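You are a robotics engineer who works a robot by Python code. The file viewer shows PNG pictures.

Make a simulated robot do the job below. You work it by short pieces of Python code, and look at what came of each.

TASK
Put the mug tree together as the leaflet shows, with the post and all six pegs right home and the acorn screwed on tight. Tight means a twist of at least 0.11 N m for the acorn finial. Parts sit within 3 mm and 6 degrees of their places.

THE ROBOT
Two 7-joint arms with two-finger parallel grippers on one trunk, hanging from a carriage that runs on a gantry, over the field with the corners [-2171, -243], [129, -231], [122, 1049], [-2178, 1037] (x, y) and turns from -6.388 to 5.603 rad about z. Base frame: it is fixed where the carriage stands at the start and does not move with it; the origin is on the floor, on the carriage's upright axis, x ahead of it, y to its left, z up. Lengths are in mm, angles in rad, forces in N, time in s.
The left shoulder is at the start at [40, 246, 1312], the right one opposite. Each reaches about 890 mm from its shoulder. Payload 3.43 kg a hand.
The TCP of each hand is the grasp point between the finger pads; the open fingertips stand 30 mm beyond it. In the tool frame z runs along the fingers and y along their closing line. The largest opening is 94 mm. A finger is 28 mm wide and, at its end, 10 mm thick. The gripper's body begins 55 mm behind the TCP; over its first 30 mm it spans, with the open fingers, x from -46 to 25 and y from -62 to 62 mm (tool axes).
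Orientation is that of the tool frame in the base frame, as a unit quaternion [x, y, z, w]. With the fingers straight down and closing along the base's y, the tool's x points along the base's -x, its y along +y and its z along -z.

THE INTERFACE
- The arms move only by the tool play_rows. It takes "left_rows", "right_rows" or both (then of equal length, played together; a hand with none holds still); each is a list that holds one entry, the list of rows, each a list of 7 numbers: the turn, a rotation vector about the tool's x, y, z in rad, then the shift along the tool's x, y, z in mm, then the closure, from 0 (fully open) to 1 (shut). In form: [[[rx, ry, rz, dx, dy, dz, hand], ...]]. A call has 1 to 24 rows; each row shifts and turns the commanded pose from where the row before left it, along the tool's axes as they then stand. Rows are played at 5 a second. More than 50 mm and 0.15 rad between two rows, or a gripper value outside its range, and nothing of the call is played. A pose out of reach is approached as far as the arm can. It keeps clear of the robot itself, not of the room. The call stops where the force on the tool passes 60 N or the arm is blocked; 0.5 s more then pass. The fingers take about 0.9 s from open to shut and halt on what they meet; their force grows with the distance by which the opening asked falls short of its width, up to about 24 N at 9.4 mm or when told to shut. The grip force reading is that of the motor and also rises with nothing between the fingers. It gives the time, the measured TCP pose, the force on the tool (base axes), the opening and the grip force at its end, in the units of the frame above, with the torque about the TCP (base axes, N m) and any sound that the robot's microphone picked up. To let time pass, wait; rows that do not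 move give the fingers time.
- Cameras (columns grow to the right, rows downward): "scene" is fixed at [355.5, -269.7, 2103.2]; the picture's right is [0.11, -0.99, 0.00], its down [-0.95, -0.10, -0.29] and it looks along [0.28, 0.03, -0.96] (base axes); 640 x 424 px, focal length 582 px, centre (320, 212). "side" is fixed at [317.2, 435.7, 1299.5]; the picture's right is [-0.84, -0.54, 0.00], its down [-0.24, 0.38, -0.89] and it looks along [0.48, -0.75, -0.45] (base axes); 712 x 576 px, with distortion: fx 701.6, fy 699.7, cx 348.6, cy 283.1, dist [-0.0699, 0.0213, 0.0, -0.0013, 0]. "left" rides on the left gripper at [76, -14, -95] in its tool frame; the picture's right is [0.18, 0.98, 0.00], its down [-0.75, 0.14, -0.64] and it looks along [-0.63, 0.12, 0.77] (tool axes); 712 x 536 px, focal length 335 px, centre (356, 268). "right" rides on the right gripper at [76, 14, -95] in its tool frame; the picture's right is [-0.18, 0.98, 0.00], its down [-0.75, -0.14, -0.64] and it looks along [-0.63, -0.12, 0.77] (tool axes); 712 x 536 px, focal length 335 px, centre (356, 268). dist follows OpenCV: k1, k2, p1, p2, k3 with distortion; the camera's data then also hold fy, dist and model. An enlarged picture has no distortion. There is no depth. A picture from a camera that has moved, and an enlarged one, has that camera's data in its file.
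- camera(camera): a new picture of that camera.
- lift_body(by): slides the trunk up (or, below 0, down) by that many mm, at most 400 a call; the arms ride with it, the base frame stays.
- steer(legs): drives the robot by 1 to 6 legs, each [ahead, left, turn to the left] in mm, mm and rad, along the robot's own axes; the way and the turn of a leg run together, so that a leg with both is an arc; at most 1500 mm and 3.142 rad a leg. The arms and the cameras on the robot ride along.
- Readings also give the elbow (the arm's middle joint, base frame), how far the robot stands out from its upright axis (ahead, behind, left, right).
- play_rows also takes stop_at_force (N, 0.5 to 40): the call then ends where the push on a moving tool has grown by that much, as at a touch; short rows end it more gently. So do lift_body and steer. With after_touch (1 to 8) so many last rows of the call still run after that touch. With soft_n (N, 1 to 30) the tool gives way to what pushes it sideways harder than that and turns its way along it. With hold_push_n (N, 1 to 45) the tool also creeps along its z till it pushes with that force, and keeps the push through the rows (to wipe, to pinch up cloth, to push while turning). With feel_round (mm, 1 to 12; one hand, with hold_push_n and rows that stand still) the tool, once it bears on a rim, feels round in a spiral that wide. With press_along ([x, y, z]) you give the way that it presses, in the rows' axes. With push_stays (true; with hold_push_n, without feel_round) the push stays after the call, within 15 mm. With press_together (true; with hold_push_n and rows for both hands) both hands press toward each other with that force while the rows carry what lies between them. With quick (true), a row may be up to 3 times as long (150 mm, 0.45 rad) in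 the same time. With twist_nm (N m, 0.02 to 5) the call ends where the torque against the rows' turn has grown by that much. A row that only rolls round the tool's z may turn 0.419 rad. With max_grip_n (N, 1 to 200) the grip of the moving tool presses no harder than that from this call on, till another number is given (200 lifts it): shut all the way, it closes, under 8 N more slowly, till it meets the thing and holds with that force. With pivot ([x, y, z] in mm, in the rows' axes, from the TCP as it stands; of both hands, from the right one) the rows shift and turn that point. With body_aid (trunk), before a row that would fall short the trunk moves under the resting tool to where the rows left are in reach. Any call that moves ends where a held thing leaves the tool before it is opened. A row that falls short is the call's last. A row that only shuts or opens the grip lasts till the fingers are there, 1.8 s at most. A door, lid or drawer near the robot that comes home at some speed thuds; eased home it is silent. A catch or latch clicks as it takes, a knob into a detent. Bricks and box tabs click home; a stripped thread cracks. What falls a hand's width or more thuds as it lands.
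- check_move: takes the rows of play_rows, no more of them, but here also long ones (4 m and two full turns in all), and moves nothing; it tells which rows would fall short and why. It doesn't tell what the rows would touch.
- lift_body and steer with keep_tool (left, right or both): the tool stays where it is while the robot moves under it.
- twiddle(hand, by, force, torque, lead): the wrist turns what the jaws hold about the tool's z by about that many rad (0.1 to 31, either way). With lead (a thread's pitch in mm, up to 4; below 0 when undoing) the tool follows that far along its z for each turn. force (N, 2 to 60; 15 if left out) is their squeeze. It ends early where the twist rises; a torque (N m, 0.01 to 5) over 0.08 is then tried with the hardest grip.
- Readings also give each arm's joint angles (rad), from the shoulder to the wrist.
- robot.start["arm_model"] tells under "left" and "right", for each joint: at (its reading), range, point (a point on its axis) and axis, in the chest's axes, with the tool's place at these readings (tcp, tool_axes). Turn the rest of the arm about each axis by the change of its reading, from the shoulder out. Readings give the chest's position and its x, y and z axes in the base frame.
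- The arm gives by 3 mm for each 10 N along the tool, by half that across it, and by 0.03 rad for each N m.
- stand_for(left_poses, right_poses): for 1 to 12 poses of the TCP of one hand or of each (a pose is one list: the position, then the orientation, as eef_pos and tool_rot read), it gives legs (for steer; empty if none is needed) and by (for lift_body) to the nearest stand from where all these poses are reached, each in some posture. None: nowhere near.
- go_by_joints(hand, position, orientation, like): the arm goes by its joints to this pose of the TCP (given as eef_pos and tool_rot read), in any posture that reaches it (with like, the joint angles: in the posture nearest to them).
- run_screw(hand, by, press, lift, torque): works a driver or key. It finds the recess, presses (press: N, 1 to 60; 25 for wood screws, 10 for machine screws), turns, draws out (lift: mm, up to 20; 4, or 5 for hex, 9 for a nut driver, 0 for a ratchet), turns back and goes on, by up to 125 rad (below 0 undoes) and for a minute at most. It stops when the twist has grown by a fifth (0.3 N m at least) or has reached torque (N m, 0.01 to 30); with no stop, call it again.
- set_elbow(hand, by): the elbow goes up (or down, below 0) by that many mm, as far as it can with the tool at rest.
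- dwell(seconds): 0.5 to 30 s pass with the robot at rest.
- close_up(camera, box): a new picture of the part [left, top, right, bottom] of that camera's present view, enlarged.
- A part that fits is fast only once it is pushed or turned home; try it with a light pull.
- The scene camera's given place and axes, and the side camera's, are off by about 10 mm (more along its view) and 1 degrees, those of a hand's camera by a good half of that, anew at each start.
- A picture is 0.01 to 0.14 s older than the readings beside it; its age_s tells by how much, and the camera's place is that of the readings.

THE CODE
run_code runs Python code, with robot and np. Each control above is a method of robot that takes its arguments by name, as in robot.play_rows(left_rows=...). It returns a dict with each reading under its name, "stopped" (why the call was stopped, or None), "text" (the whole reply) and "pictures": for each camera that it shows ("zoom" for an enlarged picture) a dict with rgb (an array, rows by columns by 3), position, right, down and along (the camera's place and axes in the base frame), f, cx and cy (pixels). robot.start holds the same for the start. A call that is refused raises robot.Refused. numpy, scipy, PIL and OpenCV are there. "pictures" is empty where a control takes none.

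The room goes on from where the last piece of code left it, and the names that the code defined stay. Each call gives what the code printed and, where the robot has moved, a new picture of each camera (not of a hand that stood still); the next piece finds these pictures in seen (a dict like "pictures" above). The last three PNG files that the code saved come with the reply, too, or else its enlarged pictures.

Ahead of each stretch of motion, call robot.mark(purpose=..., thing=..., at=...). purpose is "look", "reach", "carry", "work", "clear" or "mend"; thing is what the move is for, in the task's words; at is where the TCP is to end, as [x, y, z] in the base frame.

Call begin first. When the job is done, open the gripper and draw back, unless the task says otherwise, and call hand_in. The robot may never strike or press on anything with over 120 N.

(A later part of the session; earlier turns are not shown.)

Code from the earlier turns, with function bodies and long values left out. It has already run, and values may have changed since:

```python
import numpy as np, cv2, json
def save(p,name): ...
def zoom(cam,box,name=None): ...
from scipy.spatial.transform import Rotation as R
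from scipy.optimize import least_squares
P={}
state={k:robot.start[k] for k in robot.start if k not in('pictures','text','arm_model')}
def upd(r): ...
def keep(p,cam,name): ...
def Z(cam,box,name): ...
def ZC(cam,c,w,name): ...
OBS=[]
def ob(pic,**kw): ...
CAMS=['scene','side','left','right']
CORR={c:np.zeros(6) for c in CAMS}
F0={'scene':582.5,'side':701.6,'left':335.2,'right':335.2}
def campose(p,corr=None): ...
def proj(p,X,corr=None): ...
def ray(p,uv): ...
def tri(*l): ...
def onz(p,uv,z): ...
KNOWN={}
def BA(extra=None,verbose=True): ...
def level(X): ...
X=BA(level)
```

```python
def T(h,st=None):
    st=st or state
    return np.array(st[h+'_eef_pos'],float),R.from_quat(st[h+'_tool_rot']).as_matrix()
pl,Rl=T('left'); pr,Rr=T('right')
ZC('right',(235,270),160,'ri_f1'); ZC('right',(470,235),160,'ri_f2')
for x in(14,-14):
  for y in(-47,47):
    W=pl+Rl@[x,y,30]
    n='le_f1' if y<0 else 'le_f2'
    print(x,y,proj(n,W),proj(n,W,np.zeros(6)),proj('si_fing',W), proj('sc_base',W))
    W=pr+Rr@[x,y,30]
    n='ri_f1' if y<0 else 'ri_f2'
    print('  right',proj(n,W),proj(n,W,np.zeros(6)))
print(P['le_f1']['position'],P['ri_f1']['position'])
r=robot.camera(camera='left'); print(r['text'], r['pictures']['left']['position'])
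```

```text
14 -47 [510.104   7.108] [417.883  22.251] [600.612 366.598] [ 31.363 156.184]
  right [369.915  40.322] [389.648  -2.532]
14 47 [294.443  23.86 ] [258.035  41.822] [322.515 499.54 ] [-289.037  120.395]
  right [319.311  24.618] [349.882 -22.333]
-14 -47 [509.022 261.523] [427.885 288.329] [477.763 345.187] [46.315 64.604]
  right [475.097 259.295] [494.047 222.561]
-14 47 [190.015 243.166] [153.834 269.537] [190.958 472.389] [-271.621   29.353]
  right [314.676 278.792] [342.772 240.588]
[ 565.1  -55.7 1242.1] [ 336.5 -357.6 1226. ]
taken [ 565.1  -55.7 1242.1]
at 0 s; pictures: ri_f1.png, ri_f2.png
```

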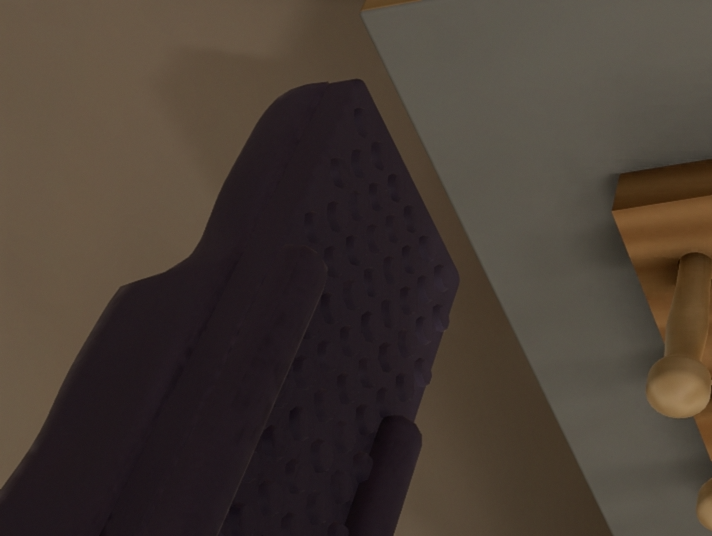

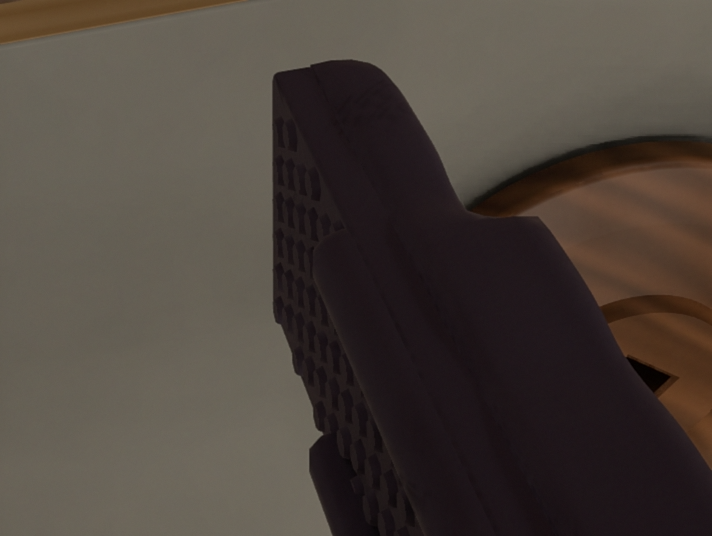

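```python
AM=robot.start['arm_model']
def FK(h,q,full=False):
    m=AM[h]; Rm=np.eye(3); t=np.zeros(3); pts=[];axs=[]
    for i in range(7):
        a=np.array(m['axis'][i]); a=a/np.linalg.norm(a); p=np.array(m['point'][i])
        pts.append(Rm@p+t); axs.append(Rm@a)
        Ri=R.from_rotvec(a*(q[i]-m['at'][i])).as_matrix()
        t=t+Rm@(p-Ri@p); Rm=Rm@Ri
    u,s,vt=np.linalg.svd(np.array(m['tool_axes']).T)
    out=(Rm@np.array(m['tcp'])+t,Rm@u@vt)
    return out+(np.array(pts),np.array(axs)) if full else out
def FKw(h,st=None):
    st=st or state
    p,Rm=FK(h,st[h+'_joint angles']); C=np.array(st['chest axes']).T
    return np.array(st['chest position'])+C@p, C@Rm
for h in('left','right'):
    p,Rm=FKw(h); print(h,p,state[h+'_eef_pos']); o,M=campose(P[h+'0'],np.zeros(6)); print(Rm.T@(o-p)); print(np.round((Rm.T@M).T,4).tolist())
def ortho(M):
    u,s,vt=np.linalg.svd(M); return u@vt
MN={'left':(np.array([76,-14,-95.]),ortho(np.array([[.1848,.9828,0],[-.7536,.1417,-.6419],[-.6308,.1186,.7668]]).T)),
    'right':(np.array([76,14,-95.]),ortho(np.array([[-.1848,.9828,0],[-.7536,-.1417,-.6419],[-.6308,-.1186,.7668]]).T))}
def toolfromcam(p):
    if isinstance(p,str): p=P[p]
    o,M=campose(p,np.zeros(6)); m,Mm=MN[p['cam']]; Rt=M@Mm.T
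    return o-Rt@m,Rt
ob('le_f1',Lpm=(497,35),Lmm=(497,277)); ob('le_f2',Lpp=(253,46),Lmp=(159,252))
ob('si_fing',Lmm=(458,367),Lpm=(578,386),Lpp=(293,524))
ob('ri_f1',Rpm=(362,77),Rmm=(460,279)); ob('ri_f2',Rpp=(273,72),Rmp=(273,312),hxm=(628,354),hyp=(680,377))
FN=['Lpm','Lmm','Lpp','Lmp','Rpm','Rmm','Rpp','Rmp']
def setf(wx,gy,tz):
    for n in FN:
        p,Rt=toolfromcam('left0' if n[0]=='L' else 'right0')
        KNOWN[n]=p+Rt@[wx*(1 if n[1]=='p' else -1),gy*(1 if n[2]=='p' else -1),tz]
for wx,gy in((13.2,47),(13.3,47.5),(13.5,48)):
    setf(wx,gy,30); print(wx,gy); X=BA(level); print(X['hxm'],X['rk_mm'],X['rk_mp'],X['rk_pp'],X['c1r_e'],X['c2r_e'])
```

```text
left [ 640.112  -42.164 1147.232] [640.6, -43.1, 1148.2]
[ 74.962 -13.638 -94.893]
[[0.1859, 0.9826, -0.0014], [-0.754, 0.1418, -0.6414], [-0.6301, 0.1203, 0.7672]]
right [ 413.477 -370.967 1130.559] [412.7, -371.3, 1130.7]
[ 77.003  13.313 -95.427]
[[-0.1835, 0.983, -0.0001], [-0.7531, -0.1406, -0.6428], [-0.6318, -0.1179, 0.7661]]
13.2 47
scene [ 0.154 -0.108 -0.477] [-4.99  -0.434  8.749] sd [0.188 0.221 0.107] [5.055 4.207 1.717]
side [-0.223  0.101  0.183] [-1.119  0.85  -7.958] sd [0.086 0.114 0.086] [1.25  0.928 1.379]
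left [-0.132 -0.447 -0.368] [ -0.671   1.812 -11.091] sd [0.108 0.123 0.095] [0.412 0.433 0.473]
right [-0.082  0.604  0.3  ] [ 3.072 -6.398 -6.29 ] sd [0.096 0.08  0.077] [0.296 0.349 0.459]
cost 42.01759278996424 103 pt sd [1.151 0.784 0.974]
  off le_f1 Lpm [3.531 6.763]
  off le_f1 Lmm [ 3.94  -6.162]
  off le_f2 Lpp [-3.166  3.563]
  off le_f2 Lmp [-0.166 -3.55 ]
  off si_fing Lpm [-3.907  0.951]
  off ri_f2 Rmp [  0.767 -10.216]
[ 679.836 -145.857  832.224] [ 625.744 -502.177  819.777] [ 625.473 -402.701  819.856] [ 804.923 -401.503  819.716] [642.823 -11.397 798.609] [792.518 -10.739 798.652]
13.3 47.5
scene [ 0.105 -0.097 -0.445] [-5.108 -1.249  6.472] sd [0.188 0.221 0.106] [5.07  4.221 1.712]
side [-0.161  0.164  0.192] [-1.742  1.684 -9.213] sd [0.084 0.112 0.085] [1.222 0.898 1.369]
left [-0.143 -0.444 -0.323] [ -0.659   1.961 -12.256] sd [0.107 0.121 0.093] [0.394 0.433 0.444]
right [-0.038  0.52   0.294] [ 3.328 -6.156 -7.802] sd [0.095 0.079 0.075] [0.298 0.354 0.463]
cost 35.4865005766713 103 pt sd [1.152 0.777 0.969]
  off le_f1 Lpm [1.354 6.736]
  off le_f1 Lmm [ 2.138 -6.109]
  off le_f2 Lpp [-2.213  3.33 ]
  off le_f2 Lmp [ 0.812 -3.745]
  off ri_f1 Rpm [-0.946  3.66 ]
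  off ri_f2 Rmp [  1.232 -10.282]
[ 679.479 -145.885  832.262] [ 625.072 -502.756  820.057] [ 624.857 -403.067  820.116] [ 804.483 -401.971  819.987] [642.429 -11.21  798.688] [792.366 -10.69  798.711]
13.5 48
scene [ 0.062 -0.089 -0.427] [-5.14  -1.93   4.052] sd [0.189 0.221 0.103] [5.079 4.245 1.707]
side [-0.093  0.211  0.196] [ -2.153   2.628 -10.623] sd [0.083 0.11  0.084] [1.201 0.88  1.361]
left [-0.151 -0.428 -0.289] [ -0.687   2.113 -13.488] sd [0.105 0.119 0.09 ] [0.39  0.416 0.431]
right [-0.003  0.434  0.275] [ 3.595 -5.956 -9.364] sd [0.094 0.079 0.074] [0.301 0.352 0.465]
cost 30.079186090847045 103 pt sd [1.131 0.772 0.964]
  off le_f1 Lpm [-0.444  5.852]
  off le_f1 Lmm [ 0.606 -5.292]
  off ri_f1 Rpm [-1.051  3.53 ]
  off ri_f2 Rmp [ 1.612 -9.257]
[ 679.119 -145.921  832.258] [ 624.479 -503.398  820.322] [ 624.29  -403.472  820.36 ] [ 804.128 -402.445  820.244] [641.99  -11.028 798.724] [792.187 -10.61  798.727]
at 0 s; pictures: none, as the robot has not moved
```

```python
OBS[:]=[o for o in OBS if o[1]!='Rmp']
for wx,gy,tz in((12.7,47,30),(12.8,47.5,30),(12.8,47.5,33)):
    setf(wx,gy,tz); print(wx,gy,tz); X=BA(level); print(X['hxm'],X['rk_mm'],X['rk_mp'],X['rk_pp'],X['c1r_e'],X['c2r_e'])
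setf(12.8,47.5,30); X=BA(level,False)
for k,v in X.items(): print(k,v)
print('stud tip',tri(('sc_top',(303,153)),('le_top',(277,508)),('si_top',(76,146))))
print('hole2',tri(('le_top',(306,151)),('ri_top',(348,209))))
print('hole3',tri(('le_top',(374,407)),('si_top',(182,231))))
print('hole1',tri(('le_ten',(409,474)),('si_ten',(134,203))))
print('tenon end tr',tri(('si_ten',(651,294)),('ri_ten',(503,80)),('le_ten',(402,38))))
print('tenon end tl',tri(('si_ten',(594,370)),('ri_ten',(619,68)),('le_ten',(490,58))))
```

```text
12.7 47 30
scene [ 0.108 -0.104 -0.387] [-5.101 -1.386  9.308] sd [0.19  0.223 0.116] [5.084 4.239 1.762]
side [-0.228  0.194  0.227] [-2.382  0.639 -7.228] sd [0.088 0.123 0.089] [1.313 0.948 1.418]
left [-0.147 -0.507 -0.288] [ -0.534   1.835 -10.905] sd [0.116 0.129 0.103] [0.417 0.561 0.491]
right [0.004 0.619 0.365] [ 2.997 -5.73  -6.109] sd [0.099 0.088 0.084] [0.354 0.377 0.538]
cost 53.25190095446831 102 pt sd [1.251 0.809 0.997]
  off le_f1 Lpm [ 2.626 11.175]
  off le_f1 Lmm [  3.547 -10.192]
  off le_f2 Lpp [-4.429  6.062]
  off le_f2 Lmp [ 2.21  -8.163]
  off si_fing Lmm [ 3.842 -0.159]
  off si_fing Lpm [-5.257  0.611]
  off ri_f1 Rmm [-3.418 -8.153]
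[ 679.827 -145.838  832.496] [ 625.247 -501.872  819.992] [ 625.149 -402.505  820.067] [ 804.356 -401.472  819.924] [643.046 -11.352 798.928] [792.596 -10.93  798.962]
12.8 47.5 30
scene [ 0.069 -0.094 -0.367] [-5.189 -2.091  6.934] sd [0.191 0.223 0.116] [5.096 4.266 1.76 ]
side [-0.171  0.241  0.231] [-2.9    1.425 -8.577] sd [0.086 0.123 0.089] [1.313 0.916 1.414]
left [-0.167 -0.491 -0.252] [ -0.578   1.972 -12.036] sd [0.115 0.128 0.102] [0.405 0.557 0.47 ]
right [0.037 0.538 0.353] [ 3.223 -5.52  -7.543] sd [0.099 0.088 0.083] [0.362 0.383 0.547]
cost 47.49045660837826 102 pt sd [1.246 0.807 0.992]
  off le_f1 Lpm [ 0.629 10.794]
  off le_f1 Lmm [  1.839 -10.358]
  off le_f2 Lpp [-3.112  5.711]
  off le_f2 Lmp [ 3.415 -8.41 ]
  off si_fing Lmm [ 4.689 -0.227]
  off si_fing Lpm [-3.786  0.582]
  off ri_f1 Rpm [0.587 3.667]
  off ri_f1 Rmm [-3.492 -8.025]
[ 679.595 -145.855  832.439] [ 624.773 -502.514  820.151] [ 624.706 -402.913  820.208] [ 804.142 -401.954  820.075] [642.748 -11.139 798.892] [792.586 -10.816 798.906]
12.8 47.5 33
scene [ 0.047 -0.1   -0.367] [-5.066 -1.707  9.745] sd [0.19  0.222 0.116] [5.079 4.249 1.759]
side [-0.177  0.243  0.227] [-2.92   4.036 -7.247] sd [0.086 0.123 0.089] [1.308 0.917 1.41 ]
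left [-0.154 -0.486 -0.248] [-0.59   0.113 -9.739] sd [0.114 0.128 0.102] [0.402 0.549 0.466]
right [0.046 0.54  0.354] [ 3.218 -7.411 -5.273] sd [0.099 0.087 0.083] [0.358 0.381 0.54 ]
cost 47.78013688711636 102 pt sd [1.245 0.804 0.991]
  off le_f1 Lpm [ 0.627 10.48 ]
  off le_f1 Lmm [  1.821 -10.622]
  off le_f2 Lpp [-3.182  5.39 ]
  off le_f2 Lmp [ 3.366 -8.684]
  off si_fing Lmm [ 4.68  -0.241]
  off si_fing Lpm [-3.797  0.583]
  off ri_f1 Rpm [0.695 3.607]
  off ri_f1 Rmm [-3.421 -8.092]
[ 679.551 -145.83   829.432] [ 624.733 -502.505  817.124] [ 624.667 -402.901  817.184] [ 804.094 -401.928  817.045] [642.699 -11.102 795.885] [792.531 -10.786 795.896]
actip [ 814.01  -347.832  841.061]
c1l_a [642.288  56.218 832.609]
c1l_b [662.062  56.397 832.796]
c1l_c [642.674  46.225 832.655]
c1l_d [662.178  46.439 832.687]
c1r_a [642.694 -11.426 832.576]
c1r_b [662.11  -11.388 832.615]
c1r_e [642.748 -11.139 798.892]
c2l_a [792.306  56.787 832.609]
c2l_b [811.932  57.008 832.714]
c2l_c [792.368  46.915 832.56 ]
c2l_d [812.177  47.039 832.644]
c2r_a [792.731 -11.033 832.416]
c2r_b [812.261 -10.63  832.625]
c2r_e [792.586 -10.816 798.906]
hxm [ 679.595 -145.855  832.439]
hxp [ 711.844 -140.79   832.422]
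hym [ 698.015 -159.645  832.567]
hyp [ 693.17  -127.196  832.55 ]
lfl [906.327  -6.676 803.586]
lfli [909.572 -15.735 809.714]
lfr [ 907.243 -427.011  802.591]
lfri [ 909.678 -417.782  809.033]
riv [ 797.787 -409.485  819.581]
rk_mm [ 624.773 -502.514  820.151]
rk_mp [ 624.706 -402.913  820.208]
rk_mpb [ 624.648 -403.464  798.846]
rk_pp [ 804.142 -401.954  820.075]
rk_ppb [ 803.826 -401.764  798.852]
tl [592.934  31.18  840.581]
tr [593.066  10.992 839.524]
Lpm [ 628.255  -89.072 1117.043]
Lmm [ 653.855  -89.068 1117.032]
Lpp [ 628.238    5.928 1117.132]
Lmp [ 653.838    5.932 1117.121]
Rpm [ 399.83  -419.058 1101.045]
Rmm [ 425.43  -419.058 1101.072]
Rpp [ 399.831 -324.058 1101.078]
Rmp [ 425.431 -324.058 1101.104]
stud tip [860.129  22.532 829.819]
hole2 [733.18    2.206 840.527]
hole3 [808.881  41.058 841.22 ]
hole1 [658.352  41.024 842.122]
tenon end tr [571.083  11.022 839.664]
tenon end tl [571.005  31.163 839.993]
at 0 s; pictures: none, as the robot has not moved
```

```python
for wx,gy,tz in((14,47,30),(14,48.5,30),(14,47.7,30)):
    setf(wx,gy,tz); print(wx,gy,tz); X=BA(level); print(X['hxm'],X['rk_mm'],X['rk_mp'],X['rk_pp'],X['c1r_e'],X['c2r_e'])
stud=tri(('sc_top',(303,153)),('le_top',(277,508)),('si_top',(76,146)))
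c1=(X['c1l_a']+X['c1r_b'])/2; c2=(X['c2l_a']+X['c2r_b'])/2
print('stud',stud,'cradles',c1,c2,'tr,tl',X['tr'],X['tl'])
sh=(X['tr']+X['tl'])/2-[0,0,10]; ax=(stud-sh)/np.linalg.norm(stud-sh); print(sh,ax,np.linalg.norm(stud-sh))
def axr(p,uv,a0,ax):
    o,d=ray(p,uv); n=np.cross(ax,d); n/=np.linalg.norm(n)
    s=np.linalg.lstsq(np.array([ax,-d,n]).T,o-a0,rcond=None)[0]; return np.array([s[0],s[2]])
for p,l in (('le_ten',[(325,139),(495,181),(315,179),(485,219),(328,241),(438,270),(323,269),(432,295),(274,318),(449,361),(236,485),(401,523)]),
            ('le_top',[(315,38),(480,77),(282,184),(438,222),(302,228),(396,249),(295,255),(389,277),(259,280),(406,313),(232,408),(370,442),(248,443),(333,465),(242,473),(325,494)])):
    for uv in l: print(p,uv,axr(p,uv,sh,ax))
print('hole2',tri(('le_top',(306,151)),('ri_top',(348,209)))-sh)
print('hole3',tri(('le_top',(374,407)),('si_top',(182,231)))-sh)
print('hole1',tri(('le_ten',(409,474)),('si_ten',(134,203)))-sh)
HC=np.mean([X[k] for k in('hxp','hxm','hyp','hym')],0); print('HC',HC,X['hxp']-X['hxm'],X['hyp']-X['hym'])
PEG={}
for n,a,b,c in (('pp',(327,93),(262,167),(402,473)),('pm',(429,104),(328,120),(256,491)),('cp',(320,198),(402,200),(371,368)),('cm',(423,209),(465,150),(215,389)),('mp',(312,306),(550,235),(335,247)),('mm',(417,317),(609,182),(168,271))):
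    PEG[n]=tri(('sc_rack',a),('si_rack',b),('ri_rack',c)); print(n,PEG[n])
a0=PEG['cp']*[1,1,0]
for uv in [(403,172),(375,188),(431,190),(374,208),(430,211),(385,225),(416,226),(381,265),(417,266),(380,300),(414,302),(380,340),(410,341)]: print(uv,axr('si_rack',uv,a0,np.array([0,0,1.])))
print('acorn',X['actip'])
for uv in [(71,310),(34,350),(108,350),(27,374),(115,374),(28,400),(115,402),(32,410),(112,412)]: print(uv,axr('si_rack',uv,X['actip']*[1,1,0],np.array([0,0,1.])))
```

```text
14 47 30
scene [ 0.2   -0.111 -0.576] [-4.933  0.216  7.327] sd [0.188 0.221 0.111] [5.053 4.219 1.769]
side [-0.196 -0.01   0.163] [ 0.156  1.332 -8.973] sd [0.086 0.119 0.086] [1.344 0.918 1.429]
left [-0.184 -0.366 -0.439] [ -0.855   1.669 -11.624] sd [0.105 0.128 0.096] [0.437 0.374 0.489]
right [-0.147  0.587  0.23 ] [ 3.123 -6.642 -6.711] sd [0.096 0.087 0.078] [0.351 0.371 0.535]
cost 38.11019915077621 102 pt sd [1.147 0.813 0.988]
  off le_f1 Lpm [ 5.224 -0.121]
  off le_f1 Lmm [ 5.026 -0.026]
  off le_f2 Lmp [-4.434  2.418]
  off si_fing Lpp [ 4.725 -1.296]
  off ri_f1 Rpm [-2.685 -2.926]
  off ri_f1 Rmm [2.173 3.797]
[ 680.106 -145.761  831.937] [ 626.581 -502.663  819.456] [ 626.12  -402.984  819.544] [ 805.909 -401.625  819.429] [642.841 -11.214 798.235] [792.857 -10.297 798.272]
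14 48.5 30
scene [ 0.033 -0.088 -0.451] [-5.059 -2.405  1.368] sd [0.19  0.221 0.1  ] [5.083 4.279 1.713]
side [-0.015  0.208  0.198] [ -1.89    3.726 -12.202] sd [0.083 0.107 0.083] [1.176 0.883 1.359]
left [-0.165 -0.38  -0.285] [ -0.789   2.24  -14.878] sd [0.103 0.119 0.086] [0.397 0.377 0.428]
right [0.022 0.363 0.228] [  3.753  -5.715 -10.949] sd [0.093 0.084 0.071] [0.364 0.353 0.532]
cost 23.862178259785672 102 pt sd [1.103 0.775 0.963]
[ 678.784 -145.916  832.233] [ 624.178 -504.113  820.519] [ 623.94  -403.917  820.54 ] [ 804.049 -402.872  820.451] [641.478 -10.797 798.721] [791.995 -10.37  798.7  ]
14 47.7 30
scene [ 0.122 -0.095 -0.536] [-5.146 -1.026  4.683] sd [0.188 0.222 0.104] [5.079 4.225 1.732]
side [-0.114  0.073  0.172] [ -0.523   2.389 -10.293] sd [0.084 0.112 0.084] [1.24  0.886 1.377]
left [-0.168 -0.369 -0.385] [ -0.818   1.947 -13.091] sd [0.103 0.121 0.09 ] [0.399 0.371 0.436]
right [-0.078  0.486  0.22 ] [ 3.408 -6.237 -8.662] sd [0.094 0.084 0.074] [0.351 0.358 0.527]
cost 26.012951955611474 102 pt sd [1.125 0.786 0.973]
[ 679.482 -145.84   832.13 ] [ 625.586 -503.335  819.96 ] [ 625.197 -403.417  820.022] [ 805.124 -402.177  819.921] [642.168 -11.063 798.502] [792.401 -10.337 798.513]
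stud [859.973  23.388 829.477] cradles [651.568  22.658 832.103] [802.064  23.718 832.136] tr,tl [592.308  11.069 839.029] [592.127  31.284 840.053]
[592.217  21.177 829.541] [ 1.     0.008 -0.   ] 267.76441518092554
le_ten (325, 139) [  0.39  -20.191]
le_ten (495, 181) [ 0.575 21.396]
le_ten (315, 179) [  8.587 -20.342]
le_ten (485, 219) [ 8.351 21.714]
le_ten (328, 241) [ 20.428 -13.746]
le_ten (438, 270) [20.88  14.268]
le_ten (323, 269) [ 26.466 -13.303]
le_ten (432, 295) [26.331 14.555]
le_ten (274, 318) [ 39.348 -22.452]
le_ten (449, 361) [39.344 23.318]
le_ten (236, 485) [ 80.385 -22.326]
le_ten (401, 523) [79.569 23.589]
le_top (315, 38) [114.691 -22.666]
le_top (480, 77) [114.004  22.776]
le_top (282, 184) [157.102 -22.502]
le_top (438, 222) [156.514  23.258]
le_top (302, 228) [168.967 -13.979]
le_top (396, 249) [168.031  13.918]
le_top (295, 255) [177.754 -14.1  ]
le_top (389, 277) [177.079  14.214]
le_top (259, 280) [188.114 -22.761]
le_top (406, 313) [186.601  21.998]
le_top (232, 408) [233.633 -22.013]
le_top (370, 442) [232.869  22.834]
le_top (248, 443) [245.21  -14.487]
le_top (333, 465) [245.161  13.651]
le_top (242, 473) [257.007 -14.081]
le_top (325, 494) [256.733  13.753]
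hole2 [140.624 -18.516  10.512]
hole3 [216.375  20.629  11.293]
hole1 [65.471 20.157 12.08 ]
HC [ 695.6   -143.349  832.167] [32.361  5.086 -0.052] [-5.006 32.59   0.012]
pp [ 775.807 -425.003  880.46 ]
pm [ 776.101 -481.169  880.371]
cp [ 715.683 -425.323  880.454]
cm [ 715.791 -481.307  880.742]
mp [ 655.456 -425.429  880.608]
mm [ 655.616 -481.445  880.953]
(403, 172) [892.016   0.209]
(375, 188) [884.972  10.338]
(431, 190) [885.286 -10.614]
(374, 208) [876.727  10.325]
(430, 211) [876.653 -10.726]
(385, 225) [869.889   5.85 ]
(416, 226) [870.128  -5.823]
(381, 265) [853.088   6.549]
(417, 266) [853.467  -7.101]
(380, 300) [838.235   6.215]
(414, 302) [838.169  -6.784]
(380, 340) [821.052   5.389]
(410, 341) [821.345  -6.148]
acorn [ 814.801 -347.801  841.009]
(71, 310) [840.805  -0.234]
(34, 350) [823.909  13.964]
(108, 350) [823.819 -14.344]
(27, 374) [813.617  16.742]
(115, 374) [813.508 -17.069]
(28, 400) [802.296  16.467]
(115, 402) [801.319 -17.126]
(32, 410) [797.882  14.963]
(112, 412) [796.916 -15.986]
at 0 s; pictures: none, as the robot has not moved
```

```python
D=np.radians
def Rz(a): return R.from_euler('z',a,degrees=True).as_matrix()
def Ry(a): return R.from_euler('y',a,degrees=True).as_matrix()
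def Rx(a): return R.from_euler('x',a,degrees=True).as_matrix()
def frame(z,x):
    z=np.array(z,float); z/=np.linalg.norm(z); x=np.array(x,float); x=x-z*(x@z); x/=np.linalg.norm(x); return np.array([x,np.cross(z,x),z]).T
def az(a,e=0): return np.array([np.cos(D(a))*np.cos(D(e)),np.sin(D(a))*np.cos(D(e)),np.sin(D(e))])
def down(a): return frame([0,0,-1],az(a))   # a: azimuth of the camera side
def IK(h,p,Rt,q0,it=60,ns=True):
    lo,hi=np.array(AM[h]['range']).T; q=np.array(q0,float)
    for k in range(it):
        t,Rm,pts,axs=FK(h,q,True)
        e=np.r_[(p-t)/300,R.from_matrix(Rt@Rm.T).as_rotvec()]
        J=np.vstack([np.cross(axs,t-pts).T/300,axs.T])
        Ji=J.T@np.linalg.inv(J@J.T+1e-4*np.eye(6)); dq=Ji@e
        if ns and k<it-8:
            g=np.exp(-(q-lo)/.25)-np.exp(-(hi-q)/.25); dq+=(np.eye(7)-Ji@J)@g*.3
        m=np.abs(dq).max()
        if m>.3: dq*=.3/m
        q=np.clip(q+dq,lo,hi)
    return q,np.linalg.norm(e),min((q-lo).min(),(hi-q).min())
rng=np.random.default_rng(0)
def IKall(h,p,Rt,n=6):
    lo,hi=np.array(AM[h]['range']).T; out=[]
    for i in range(n):
        q,e,m=IK(h,p,Rt,state[h+'_joint angles'] if i==0 else rng.uniform(lo,hi))
        if e<2e-3: out.append((m,q))
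    return sorted(out,key=lambda a:-a[0])
Rg=down(180.4); Rins=Rz(-36.15)@Ry(-90)@down(180)
poses={'L1':('left',np.array([727.5,22.7,843.5]),Rg),'L2':('left',HC+[0,0,135]-Rins[:,2]*14,Rins),'L3':('left',HC+[0,0,235],down(180)),
 'R1':('right',np.array([776,-481,895.]),down(90)),'R1b':('right',np.array([655,-425,895.]),down(90)),'R3':('right',np.array([815,-348,828.]),down(180)),'R4':('right',HC+[0,0,290],down(180))}
for a in(-96,-125,-156):
    for s in(65,216):
        poses[f'R2_{a}_{s}']=('right',HC+[0,0,s]+az(a)*23+az(a,30)*75,frame(-az(a,30),[0,0,1]))
for ch in([0,0,1312],[110,-120,1312],[110,-120,1230]):
    print(ch)
    for n,(h,p,Rt) in poses.items():
        o=IKall(h,p-ch,Rt)
        print('  ',n,*( (round(o[0][0],2),o[0][1],FK(h,o[0][1],True)[2][3]+ch) if o else ['none']))
```

```text
[0, 0, 1312]
   L1 none
   L2 0.35 [ 0.687 -0.05  -1.052  0.882  0.267  0.09   0.608] [ 265.743  202.216 1061.285]
   L3 none
   R1 none
   R1b 0.49 [ 0.895  0.277  0.186  0.6   -0.487 -1.519  1.726] [ 312.231 -344.536 1133.17 ]
   R3 none
   R4 none
   R2_-96_65 none
   R2_-96_216 0.55 [ 1.589  0.618 -2.014  0.855 -0.327  1.148 -2.068] [ 332.688 -419.488 1304.004]
   R2_-125_65 0.79 [ 1.21   0.844 -1.778  1.312 -0.097  0.362 -1.935] [ 269.8   -479.033 1218.513]
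   R2_-125_216 0.88 [ 1.454  0.995 -1.682  1.566 -0.366  0.304 -1.83 ] [ 248.809 -513.36  1284.016]
   R2_-156_65 0.06 [ 0.202 -0.343  0.456  1.656 -0.681 -0.885  2.876] [ 132.454 -145.289 1000.505]
   R2_-156_216 0.57 [ 1.453  0.997 -1.723  1.945 -0.307 -0.522 -1.439] [ 247.782 -514.009 1282.602]
[110, -120, 1312]
   L1 0.36 [ 1.354  0.05  -2.045  0.608 -1.103  0.254  2.248] [ 478.704  115.541 1224.871]
   L2 0.88 [ 0.575  0.479 -1.318  1.565  0.498 -0.113  0.726] [ 327.751  255.541 1052.332]
   L3 0.22 [ 1.84  -0.162 -2.116  0.93  -1.242  0.56   2.682] [ 472.493   45.242 1384.077]
   R1 none
   R1b 0.41 [ 1.574  0.652 -2.095  1.361 -1.059  0.107 -2.406] [ 435.733 -550.319 1297.316]
   R3 none
   R4 0.23 [ 1.985 -0.031 -2.138  1.101 -1.237  0.626  2.69 ] [ 466.013 -329.101 1432.491]
   R2_-96_65 0.76 [ 1.259  0.699 -1.808  1.306 -0.308  0.635 -2.206] [ 413.198 -560.988 1219.569]
   R2_-96_216 0.71 [ 1.284  0.821 -1.369  1.526 -0.76   0.528 -2.206] [ 394.668 -593.328 1246.351]
   R2_-125_65 none
   R2_-125_216 0.51 [ 0.763  0.881 -0.832  2.004 -0.743 -0.225 -1.914] [ 326.604 -612.805 1157.869]
   R2_-156_65 0.55 [ 0.966  0.732 -1.785  1.962  0.352 -0.852 -1.973] [ 370.284 -569.903 1151.567]
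   R2_-156_216 0.29 [ 0.599  0.663 -0.834  2.228 -0.599 -1.079 -1.752] [ 325.866 -556.578 1091.576]
[110, -120, 1230]
   L1 0.31 [ 1.553  0.16  -2.064  0.908 -1.157  0.283  2.389] [ 488.506  153.175 1209.083]
   L2 0.71 [ 0.26   0.309 -0.697  1.793  0.022 -0.24   0.396] [257.644 210.242 918.388]
   L3 none
   R1 0.19 [ 1.613  0.077  2.377  0.547  1.112  0.694 -0.775] [ 486.781 -413.783 1221.465]
   R1b 0.33 [ 1.785  0.685 -2.156  1.49  -1.136  0.2   -2.342] [ 426.123 -560.414 1272.373]
   R3 none
   R4 0.22 [ 2.159 -0.09  -2.24   1.057 -1.242  0.855  2.658] [ 439.579 -311.328 1399.975]
   R2_-96_65 0.76 [ 1.411  0.787 -1.801  1.474 -0.373  0.604 -2.105] [ 406.265 -584.683 1181.498]
   R2_-96_216 0.73 [ 1.736  0.86  -1.837  1.627 -0.445  0.655 -1.875] [ 391.907 -603.304 1261.961]
   R2_-125_65 0.6 [ 0.621  0.842 -0.847  1.913 -0.625 -0.214 -2.1  ] [ 308.348 -603.32  1044.367]
   R2_-125_216 0.45 [ 1.016  0.922 -0.89   2.062 -0.852 -0.176 -1.682] [ 350.814 -621.557 1128.875]
   R2_-156_65 0.38 [ 1.217  0.791 -1.803  2.138  0.03  -0.971 -1.648] [ 391.37  -585.564 1133.156]
   R2_-156_216 0.23 [ 0.312 -0.021 -0.594  2.285  0.919 -1.5    2.438] [ 278.429 -341.655  915.893]
at 0 s; pictures: none, as the robot has not moved
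```

```python
def rodr(a,th):
    K=np.array([[0,-a[2],a[1]],[a[2],0,-a[0]],[-a[1],a[0],0]])
    return np.eye(3)+np.sin(th)[:,None,None]*K+(1-np.cos(th))[:,None,None]*(K@K)
def FKb(h,Q):
    m=AM[h]; n=len(Q); Rm=np.tile(np.eye(3),(n,1,1)); t=np.zeros((n,3)); pts=[];axs=[]
    for i in range(7):
        a=np.array(m['axis'][i]); a=a/np.linalg.norm(a); p=np.array(m['point'][i])
        pts.append(Rm@p+t); axs.append(Rm@a); Ri=rodr(a,Q[:,i]-m['at'][i])
        t=t+np.einsum('nij,nj->ni',Rm,p-Ri@p); Rm=Rm@Ri
    return Rm@np.array(m['tcp'])+t,Rm@ortho(np.array(m['tool_axes']).T),np.stack(pts,1),np.stack(axs,1)
def IKb(h,p,Rt,n=150,it=40,Q=None):
    lo,hi=np.array(AM[h]['range']).T
    if Q is None: Q=rng.uniform(lo,hi,(n,7))
    for k in range(it):
        t,Rm,pts,axs=FKb(h,Q)
        e=np.c_[(p-t)/300,R.from_matrix(Rt@Rm.transpose(0,2,1)).as_rotvec()]
        Jt=np.concatenate([np.cross(axs,t[:,None]-pts)/300,axs],2); J=Jt.transpose(0,2,1)
        dq=(Jt@np.linalg.solve(J@Jt+1e-3*np.eye(6),e[...,None]))[...,0]
        dq*=np.minimum(1,.4/np.abs(dq).max(1,keepdims=True).clip(1e-9)); Q=np.clip(Q+dq,lo,hi)
    ok=np.linalg.norm(e,axis=1)<2e-3; Q=Q[ok]; m=np.minimum(Q-lo,hi-Q)[:,:6].min(1) if len(Q) else np.array([])
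    o=np.argsort(-m); return m[o],Q[o]
for ch,hd in(([110,-120,1230],0),([110,-200,1230],0),([110,-200,1160],0),([110,-200,1200],8)):
    print(ch,hd)
    for n,(h,p,Rt) in poses.items():
        m,Q=IKb(h,Rz(-hd)@(p-ch),Rz(-hd)@Rt)
        print('  ',n,*( (round(m[0],2),Q[0],(Rz(hd)@FK(h,Q[0],True)[2][3]+ch).round()) if len(m) else ['none']))
def pq(p,Rt): return [float(v) for v in p]+[float(v) for v in R.from_matrix(Rt).as_quat()]
print(robot.stand_for(left_poses=[pq(p,r) for h,p,r in poses.values() if h=='left'],right_poses=[pq(p,r) for h,p,r in poses.values() if h=='right'])['text'])
```

```text
[110, -120, 1230] 0
   L1 0.28 [ 1.536  0.165 -2.022  0.893 -1.184  0.253  2.363] [ 488.  154. 1205.]
   L2 0.76 [ 1.03   0.575 -1.781  1.756  0.696 -0.407  0.984] [ 405.  285. 1069.]
   L3 0.21 [ 2.024 -0.191 -2.2    0.947 -1.24   0.772  2.694] [ 453.   37. 1357.]
   R1 0.33 [ 1.083  0.082 -0.044  0.524  1.132 -1.656  0.388] [ 463. -393. 1099.]
   R1b 0.3 [ 1.847  0.653 -2.269  1.508 -1.056  0.25  -2.299] [ 428. -553. 1288.]
   R3 0.37 [ 1.053 -0.025 -0.013  0.406  0.012 -1.459  0.017] [ 460. -357. 1089.]
   R4 0.06 [ 2.09  -0.077 -2.111  0.977 -1.406  0.745  2.543] [ 449. -313. 1383.]
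   R2_-96_65 0.93 [ 1.297  0.791 -1.604  1.457 -0.539  0.572 -2.21 ] [ 401. -585. 1159.]
   R2_-96_216 0.86 [ 1.655  0.867 -1.708  1.617 -0.549  0.636 -1.932] [ 392. -604. 1246.]
   R2_-125_65 0.62 [ 0.43   0.677 -0.529  1.894 -0.84  -0.293 -2.225] [ 289. -566.  992.]
   R2_-125_216 0.46 [ 0.884  0.84  -0.696  2.051 -0.978 -0.217 -1.729] [ 352. -605. 1096.]
   R2_-156_65 0.38 [-0.056  0.083 -0.363  2.137 -0.136 -1.001 -3.002] [ 160. -383.  890.]
   R2_-156_216 0.25 [ 0.397  0.032 -0.68   2.267  1.207 -1.523  2.275] [ 304. -357.  927.]
[110, -200, 1230] 0
   L1 0.37 [ 1.618  0.309 -2.192  1.02  -1.058  0.343  2.365] [ 481.  125. 1227.]
   L2 0.68 [ 1.05   0.777 -1.805  1.832  0.68  -0.291  1.043] [ 374.  262. 1093.]
   L3 0.29 [ 2.119  0.019 -2.279  1.226 -1.093  0.742  2.759] [ 450.   29. 1390.]
   R1 0.27 [ 1.609  0.219 -2.224  0.604 -1.2    0.542 -2.665] [ 487. -495. 1224.]
   R1b 0.27 [ 1.713  0.559 -2.029  1.49  -1.199  0.151 -2.21 ] [ 451. -602. 1259.]
   R3 none
   R4 0.07 [ 2.22  -0.334 -2.492  0.959 -0.843  1.121  3.002] [ 415. -317. 1400.]
   R2_-96_65 0.96 [ 1.294  0.647 -1.608  1.454 -0.492  0.452 -2.127] [ 428. -626. 1150.]
   R2_-96_216 0.84 [ 1.539  0.713 -1.535  1.6   -0.629  0.48  -1.909] [ 427. -644. 1222.]
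   R2_-125_65 0.66 [ 0.484  0.5   -0.626  1.858 -0.804 -0.462 -2.248] [ 315. -593.  971.]
   R2_-125_216 0.5 [ 1.018  0.677 -0.884  2.013 -0.935 -0.37  -1.654] [ 398. -639. 1100.]
   R2_-156_65 0.49 [ 0.187  0.197 -0.805  2.022  0.329 -1.028 -3.002] [ 234. -491.  903.]
   R2_-156_216 0.36 [ 0.543  0.086 -0.931  2.151  1.011 -1.472  2.752] [ 342. -450.  949.]
[110, -200, 1160] 0
   L1 0.3 [ 1.745  0.352 -2.155  1.114 -1.161  0.372  2.37 ] [ 475.  138. 1200.]
   L2 0.54 [ 1.349  0.814 -1.996  1.97   0.672 -0.434  1.173] [ 394.  273. 1092.]
   L3 0.25 [ 2.214 -0.018 -2.275  1.134 -1.216  0.872  2.646] [ 433.   16. 1347.]
   R1 0.2 [ 1.757  0.246 -2.262  0.71  -1.263  0.602 -2.645] [ 482. -505. 1202.]
   R1b 0.28 [ 2.012  0.496 -2.289  1.592 -1.066  0.375 -2.09 ] [ 438. -587. 1274.]
   R3 0.32 [ 1.141 -0.079 -0.033  0.433 -0.549 -1.576  0.635] [ 470. -419. 1048.]
   R4 none
   R2_-96_65 0.81 [ 1.515  0.688 -1.755  1.561 -0.406  0.481 -1.934] [ 431. -637. 1139.]
   R2_-96_216 0.79 [ 1.672  0.712 -1.526  1.603 -0.674  0.537 -1.809] [ 425. -644. 1189.]
   R2_-125_65 0.56 [ 0.684  0.577 -0.704  1.951 -0.895 -0.457 -1.975] [ 355. -614.  947.]
   R2_-125_216 0.49 [ 1.32   0.722 -1.034  2.021 -0.951 -0.258 -1.434] [ 418. -650. 1108.]
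   R2_-156_65 0.41 [ 1.433  0.505 -1.673  2.104 -0.714 -1.076 -0.913] [ 458. -583. 1114.]
   R2_-156_216 0.36 [ 2.032  0.405 -1.741  2.154 -1.088 -0.658 -0.279] [ 442. -551. 1299.]
[110, -200, 1200] 8
   L1 0.32 [ 1.606  0.052 -2.186  0.755 -1.147  0.459  2.231] [ 453.   89. 1194.]
   L2 0.73 [ 1.159  0.634 -1.82   1.786  0.566 -0.3    1.124] [ 352.  261. 1077.]
   L3 0.17 [ 2.13  -0.23  -2.336  0.973 -1.102  0.938  2.646] [ 413.   -9. 1354.]
   R1 0.29 [ 1.772  0.548 -2.228  1.013 -1.177  0.431 -2.507] [ 502. -550. 1242.]
   R1b 0.29 [ 1.953  0.729 -2.279  1.705 -1.093  0.222 -2.073] [ 467. -608. 1281.]
   R3 0.43 [ 1.068  0.103 -0.011  0.464 -1.015 -1.501  1.068] [ 496. -429. 1065.]
   R4 0.18 [ 2.263 -0.133 -2.383  1.074 -1.096  1.016  2.874] [ 443. -335. 1395.]
   R2_-96_65 0.87 [ 1.212  0.885 -1.431  1.642 -0.572  0.368 -2.106] [ 440. -647. 1120.]
   R2_-96_216 0.76 [ 1.525  0.936 -1.43   1.75  -0.696  0.435 -1.853] [ 443. -659. 1194.]
   R2_-125_65 0.49 [ 0.404  0.655 -0.49   2.027 -0.832 -0.492 -2.095] [ 344. -612.  956.]
   R2_-125_216 0.37 [ 0.92   0.786 -0.641  2.139 -1.095 -0.396 -1.525] [ 429. -633. 1067.]
   R2_-156_65 0.35 [ 0.02   0.042 -0.608  2.164  0.569 -1.075  2.838] [ 215. -430.  861.]
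   R2_-156_216 0.24 [ 2.131  0.464 -1.972  2.276 -1.057 -0.751 -0.101] [ 473. -525. 1357.]
legs: [[128.0, -76.3, 0.0]]
by: -300.0
at 0 s; pictures: scene, side
```

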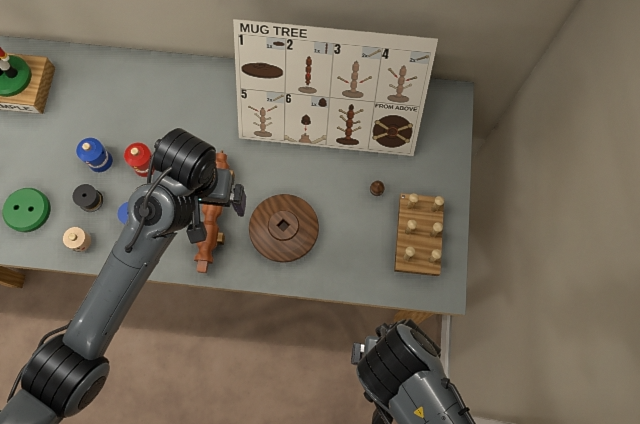

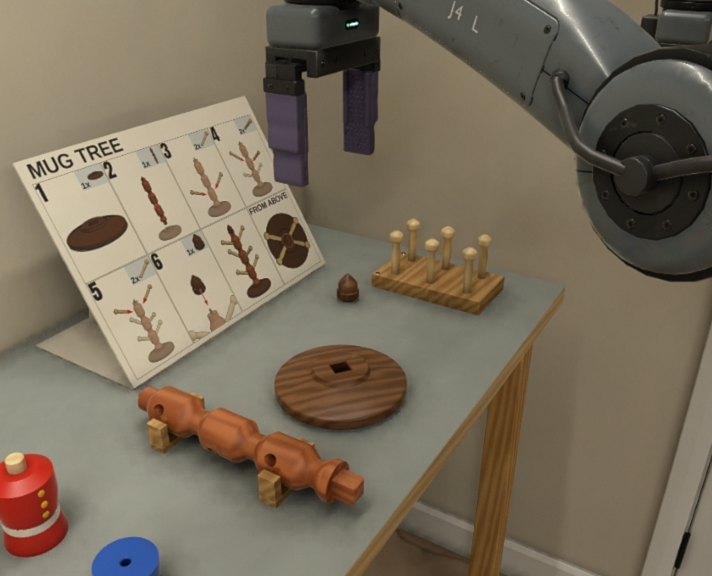

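```python
print('skirting',onz('scene0',(442,330),0),onz('scene0',(441,375),0),onz('right0',(243,17),0),onz('right0',(285,140),0))
print('table',onz('scene0',(465,312),798.5),onz('scene0',(10,264),798.5),onz('scene0',(473,81),798.5))
print('leaflet top',tri(('scene0',(234,19)),('side0',(14,164))),tri(('scene0',(438,38)),('side0',(246,96))))
print('toys',onz('scene0',(128,212),830),onz('scene0',(138,155),870))
print('left cam box',tri(('scene0',(196,233)),('scene0',(196,233.01))) if 0 else '')
ZC('scene',(440,345),160,'a'); ZC('right',(260,80),220,'b')
```

```text
skirting [ 599.267 -674.442    0.   ] [ 445.061 -679.387    0.   ] [ 336.897 -679.209    0.   ] [ 701.307 -671.162    0.   ]
table [ 552.348 -566.963  798.5  ] [542.33 463.56 798.5 ] [1129.184 -562.001  798.5  ]
leaflet top [1058.681   -6.56  1062.333] [1060.105 -427.485 1063.346]
toys [685.933 211.582 830.   ] [810.851 202.219 870.   ]
left cam box
at 0 s; pictures: a.png, b.png
```

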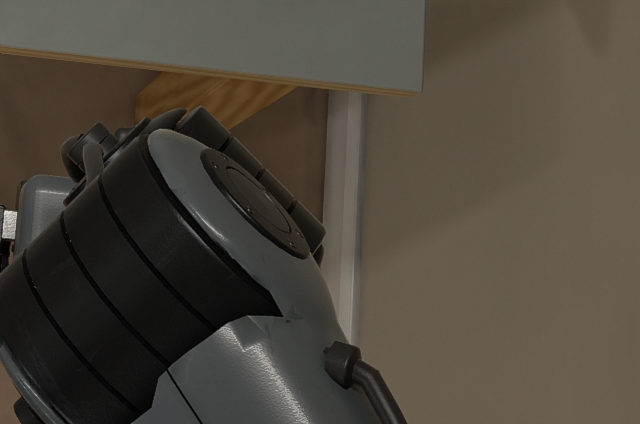

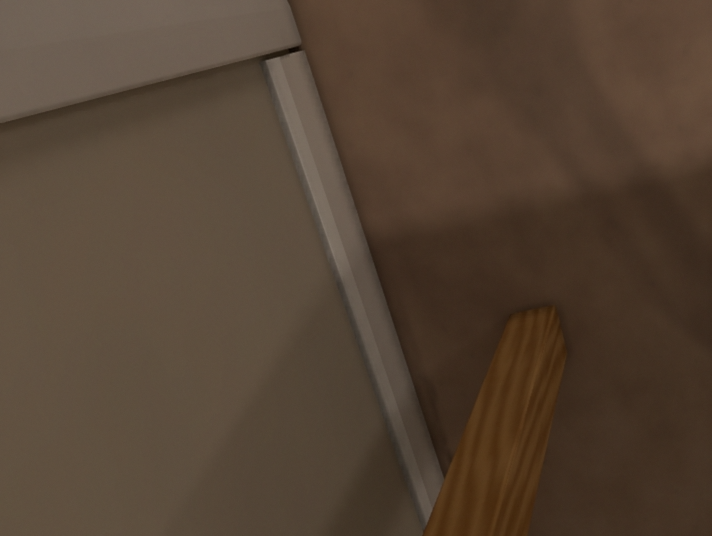

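```python
poses={'L1':('left',np.array([727.5,22.7,843.5]),Rg),'L2':('left',HC+[0,0,135]-Rins[:,2]*14,Rins),'L3':('left',HC+[0,0,235],down(180)),'L3u':('left',HC+[0,0,310],down(180)),
 'R1':('right',np.array([776,-481,895.]),down(170)),'R1b':('right',np.array([655,-481,940.]),down(170)),'R3':('right',np.array([815,-348,832.]),down(180)),'R4':('right',HC+[0,0,300],down(200))}
for a in(-96,-120):
    for s in(65,216):
        poses[f'R2_{a}_{s}']=('right',HC+[0,0,s]+az(a)*23+az(a,30)*90,frame(-az(a,30),az(a-90)))
for ch,hd in(([122,-60,1230],0),([122,-60,1150],0),([122,-60,1050],0),([122,-60,1200],-5)):
    print(ch,hd)
    for n,(h,p,Rt) in poses.items():
        m,Q=IKb(h,Rz(-hd)@(p-ch),Rz(-hd)@Rt,n=300)
        if not len(m): print('  ',n,'none'); continue
        E=(FKb(h,Q)[2][:,3]@Rz(hd).T+ch).round()
        s=''
        for sel in(Q[:,2]<-1.2,abs(Q[:,2])<=1.2):
            i=np.flatnonzero(sel&(Q[:,1]<1.5))
            s+=f' | {m[i[0]]:.2f} {Q[i[0]].round(1)} {E[i[0]]}' if len(i) else ' | -'
        print('  ',n,s,'ymin',E[:,1].min())
print(robot.check_move(left_rows=[[[0,0,0,0,60,200,0]]]))
```

```text
[122, -60, 1230] 0
   L1  | 0.37 [ 1.6  0.  -2.2  0.9 -1.1  0.4  2.5] [ 502.  173. 1218.] | 0.20 [ 0.6 -0.2 -0.3  1.2  0.1 -1.8  0.2] [384. 123. 980.] ymin 80.0
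   L2  | 0.80 [ 0.8  0.4 -1.5  1.7  0.6 -0.4  0.8] [ 397.  299. 1012.] | 0.78 [ 0.6  0.4 -1.2  1.7  0.4 -0.3  0.6] [346. 283. 961.] ymin 49.0
   L3  | 0.04 [ 2.1 -0.4 -2.4  0.9 -0.9  1.   3. ] [ 439.   47. 1369.] | - ymin 41.0
   L3u  | 0.00 [ 2.2 -0.4 -2.5  0.9 -0.9  1.2  3. ] [ 417.   38. 1400.] | - ymin 36.0
   R1  | 0.21 [ 1.5  0.3 -2.4  0.3 -1.2  0.7  1.9] [ 491. -387. 1196.] | 0.36 [ 1.1  0.3  0.3  0.5 -1.1 -1.7  0.9] [ 455. -421. 1099.] ymin -434.0
   R1b  | 0.27 [ 1.9  0.9 -2.3  1.5 -1.2  0.3  2.3] [ 389. -551. 1296.] | - ymin -564.0
   R3  | - | 0.48 [ 1.   0.1  0.   0.5 -0.4 -1.5  0.3] [ 460. -339. 1069.] ymin -352.0
   R4  | 0.28 [ 2.3  0.1 -2.3  1.3 -1.2  0.8  2.4] [ 438. -309. 1429.] | - ymin -322.0
   R2_-96_65  | 0.90 [ 1.3  0.9 -1.7  1.5 -0.5  0.7  2.5] [ 382. -561. 1177.] | 0.54 [ 1.1  0.9 -1.2  1.4 -0.9  0.6  2.2] [ 374. -549. 1123.] ymin -561.0
   R2_-96_216  | 0.80 [ 1.7  1.  -1.8  1.6 -0.6  0.8  2.7] [ 367. -577. 1255.] | 0.45 [ 1.3  1.  -1.2  1.6 -1.   0.6  2.5] [ 376. -567. 1191.] ymin -577.0
   R2_-120_65  | 0.59 [ 0.9  1.1 -1.3  1.9 -0.4  0.1  2.7] [ 305. -600. 1135.] | 0.63 [ 0.4  0.9 -0.5  1.9 -0.8 -0.   2.5] [ 279. -564. 1041.] ymin -602.0
   R2_-120_216  | 0.45 [ 1.3  1.2 -1.3  2.1 -0.6  0.2  3. ] [ 307. -612. 1201.] | 0.48 [ 0.8  1.  -0.6  2.  -1.   0.1  2.9] [ 316. -590. 1122.] ymin -613.0
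[122, -60, 1150] 0
   L1  | 0.35 [ 1.8  0.1 -2.2  1.1 -1.1  0.5  2.6] [ 498.  183. 1204.] | 0.02 [ 0.7 -0.2 -0.2  1.3 -0.  -2.   0.3] [398. 117. 915.] ymin 99.0
   L2  | 0.66 [ 1.3  0.5 -1.9  1.9  0.7 -0.7  1.1] [ 463.  308. 1050.] | 0.63 [ 0.7  0.4 -1.2  1.9  0.3 -0.5  0.6] [376. 295. 909.] ymin 47.0
   L3  | 0.00 [ 2.2 -0.4 -2.5  0.9 -0.9  1.2  3. ] [ 415.   37. 1322.] | - ymin 37.0
   L3u  | 0.00 [ 1.9 -0.4 -2.6  0.2  1.3  2.  -1.4] [ 460.   46. 1234.] | - ymin 46.0
   R1  | 0.16 [ 1.7  0.4 -2.4  0.5 -1.3  0.7  1.9] [ 485. -409. 1180.] | 0.07 [ 1.3  0.3  0.3  0.3 -1.4 -1.8  1.1] [ 472. -431. 1088.] ymin -438.0
   R1b  | 0.17 [ 2.1  0.8 -2.3  1.5 -1.3  0.4  2.3] [ 376. -545. 1262.] | - ymin -558.0
   R3  | - | 0.38 [ 1.1  0.1  0.1  0.5 -1.  -1.6  0.8] [ 480. -356. 1040.] ymin -361.0
   R4  | 0.17 [ 2.4 -0.  -2.4  1.2 -1.2  1.1  2.2] [ 410. -277. 1381.] | - ymin -280.0
   R2_-96_65  | 0.87 [ 1.5  1.  -1.7  1.6 -0.6  0.7  2.6] [ 373. -573. 1136.] | 0.49 [ 1.2  0.9 -1.2  1.5 -1.   0.6  2.4] [ 374. -562. 1077.] ymin -573.0
   R2_-96_216  | 0.77 [ 1.9  1.  -1.7  1.6 -0.7  0.8  2.8] [ 363. -575. 1203.] | 0.39 [ 1.5  1.  -1.2  1.6 -1.1  0.7  2.6] [ 382. -566. 1150.] ymin -575.0
   R2_-120_65  | 0.50 [ 1.1  1.2 -1.2  2.  -0.5  0.1  2.8] [ 305. -609. 1089.] | 0.53 [ 0.6  1.  -0.5  2.  -0.9  0.   2.7] [ 298. -576.  994.] ymin -611.0
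   R2_-120_216  | 0.18 [ 2.4  1.1 -2.4  2.1 -0.3  0.3 -3. ] [ 293. -599. 1264.] | 0.25 [ 1.   0.9 -0.5  2.  -1.2  0.1  3. ] [ 351. -572. 1053.] ymin -599.0
[122, -60, 1050] 0
   L1  | 0.27 [ 2.   0.  -2.3  1.2 -1.1  0.7  2.7] [ 477.  179. 1178.] | - ymin 157.0
   L2  | 0.53 [ 1.6  0.5 -2.   2.   0.4 -0.8  1.4] [ 476.  317. 1059.] | 0.52 [ 0.9  0.4 -1.2  2.   0.2 -0.7  0.9] [421. 306. 865.] ymin 45.0
   L3  | 0.00 [ 2.  -0.4 -2.6  0.2  1.2  2.  -1.5] [ 457.   46. 1147.] | - ymin 46.0
   L3u none
   R1  | - | 0.03 [ 1.5  0.2 -0.4  0.1  1.4 -2.  -1.4] [ 498. -355. 1070.] ymin -440.0
   R1b  | 0.08 [ 2.4  0.7 -2.5  1.4 -1.4  0.6  2.2] [ 362. -519. 1225.] | - ymin -529.0
   R3  | - | 0.22 [ 1.4 -0.  -0.2  0.3  1.2 -1.8 -1.2] [ 500. -293. 1015.] ymin -366.0
   R4 none
   R2_-96_65  | 0.79 [ 1.7  1.  -1.7  1.6 -0.7  0.8  2.7] [ 366. -577. 1079.] | 0.41 [ 1.4  1.  -1.2  1.6 -1.1  0.6  2.5] [ 379. -567. 1022.] ymin -577.0
   R2_-96_216  | 0.73 [ 2.1  0.9 -1.8  1.5 -0.7  0.9  2.9] [ 360. -563. 1154.] | 0.24 [ 1.7  0.9 -1.2  1.4 -1.2  0.8  2.6] [ 395. -549. 1100.] ymin -563.0
   R2_-120_65  | - | 0.47 [ 1.   1.1 -0.7  2.  -0.9  0.1  3. ] [ 320. -598.  974.] ymin -602.0
   R2_-120_216  | 0.53 [ 2.2  1.1 -1.7  2.  -0.7  0.4 -2.9] [ 304. -602. 1140.] | - ymin -602.0
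[122, -60, 1200] -5
   L1  | 0.36 [ 1.7  0.2 -2.2  1.2 -1.1  0.4  2.7] [ 522.  194. 1227.] | 0.08 [ 0.6 -0.1 -0.1  1.3 -0.1 -1.9  0.3] [391. 118. 938.] ymin 81.0
   L2  | 0.68 [ 1.   0.5 -1.8  1.8  0.8 -0.6  0.9] [ 457.  306. 1041.] | 0.65 [ 0.5  0.5 -1.1  1.9  0.4 -0.4  0.6] [369. 294. 938.] ymin 45.0
   L3  | 0.18 [ 2.1 -0.2 -2.3  1.  -1.1  0.9  2.9] [ 458.   59. 1358.] | - ymin 53.0
   L3u  | 0.09 [ 2.3 -0.3 -2.5  1.  -0.9  1.2  3. ] [ 424.   46. 1398.] | - ymin 18.0
   R1  | - | 0.38 [ 1.2  0.1 -0.   0.4  1.  -1.6 -0.9] [ 461. -365. 1102.] ymin -429.0
   R1b  | 0.26 [ 2.   0.7 -2.3  1.4 -1.2  0.4  2.3] [ 380. -535. 1286.] | - ymin -550.0
   R3  | - | 0.35 [ 1.1 -0.  -0.   0.4  0.  -1.5 -0.1] [ 458. -326. 1078.] ymin -341.0
   R4  | 0.05 [ 2.4 -0.1 -2.5  1.2 -0.8  1.1  2.5] [ 393. -270. 1425.] | - ymin -283.0
   R2_-96_65  | 0.86 [ 1.4  0.8 -1.7  1.4 -0.6  0.7  2.5] [ 373. -555. 1162.] | 0.46 [ 1.2  0.8 -1.2  1.4 -1.   0.6  2.2] [ 370. -540. 1103.] ymin -555.0
   R2_-96_216  | 0.83 [ 1.7  0.9 -1.7  1.5 -0.6  0.8  2.7] [ 359. -566. 1238.] | 0.37 [ 1.4  0.8 -1.2  1.5 -1.1  0.7  2.5] [ 375. -554. 1174.] ymin -566.0
   R2_-120_65  | 0.63 [ 1.   1.  -1.2  1.9 -0.6  0.1  2.7] [ 295. -594. 1098.] | 0.65 [ 0.7  0.9 -0.8  1.9 -0.8  0.   2.6] [ 284. -574. 1043.] ymin -600.0
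   R2_-120_216  | 0.05 [ 2.3  0.9 -2.5  2.  -0.   0.3 -3. ] [ 301. -575. 1338.] | 0.55 [ 1.1  1.  -0.9  2.  -0.9  0.1  2.9] [ 313. -594. 1132.] ymin -599.0
{'stopped': None, 'text': 'every row is in reach', 'every row is in reach': '', 'pictures': {}}
at 0 s; pictures: scene, side
```

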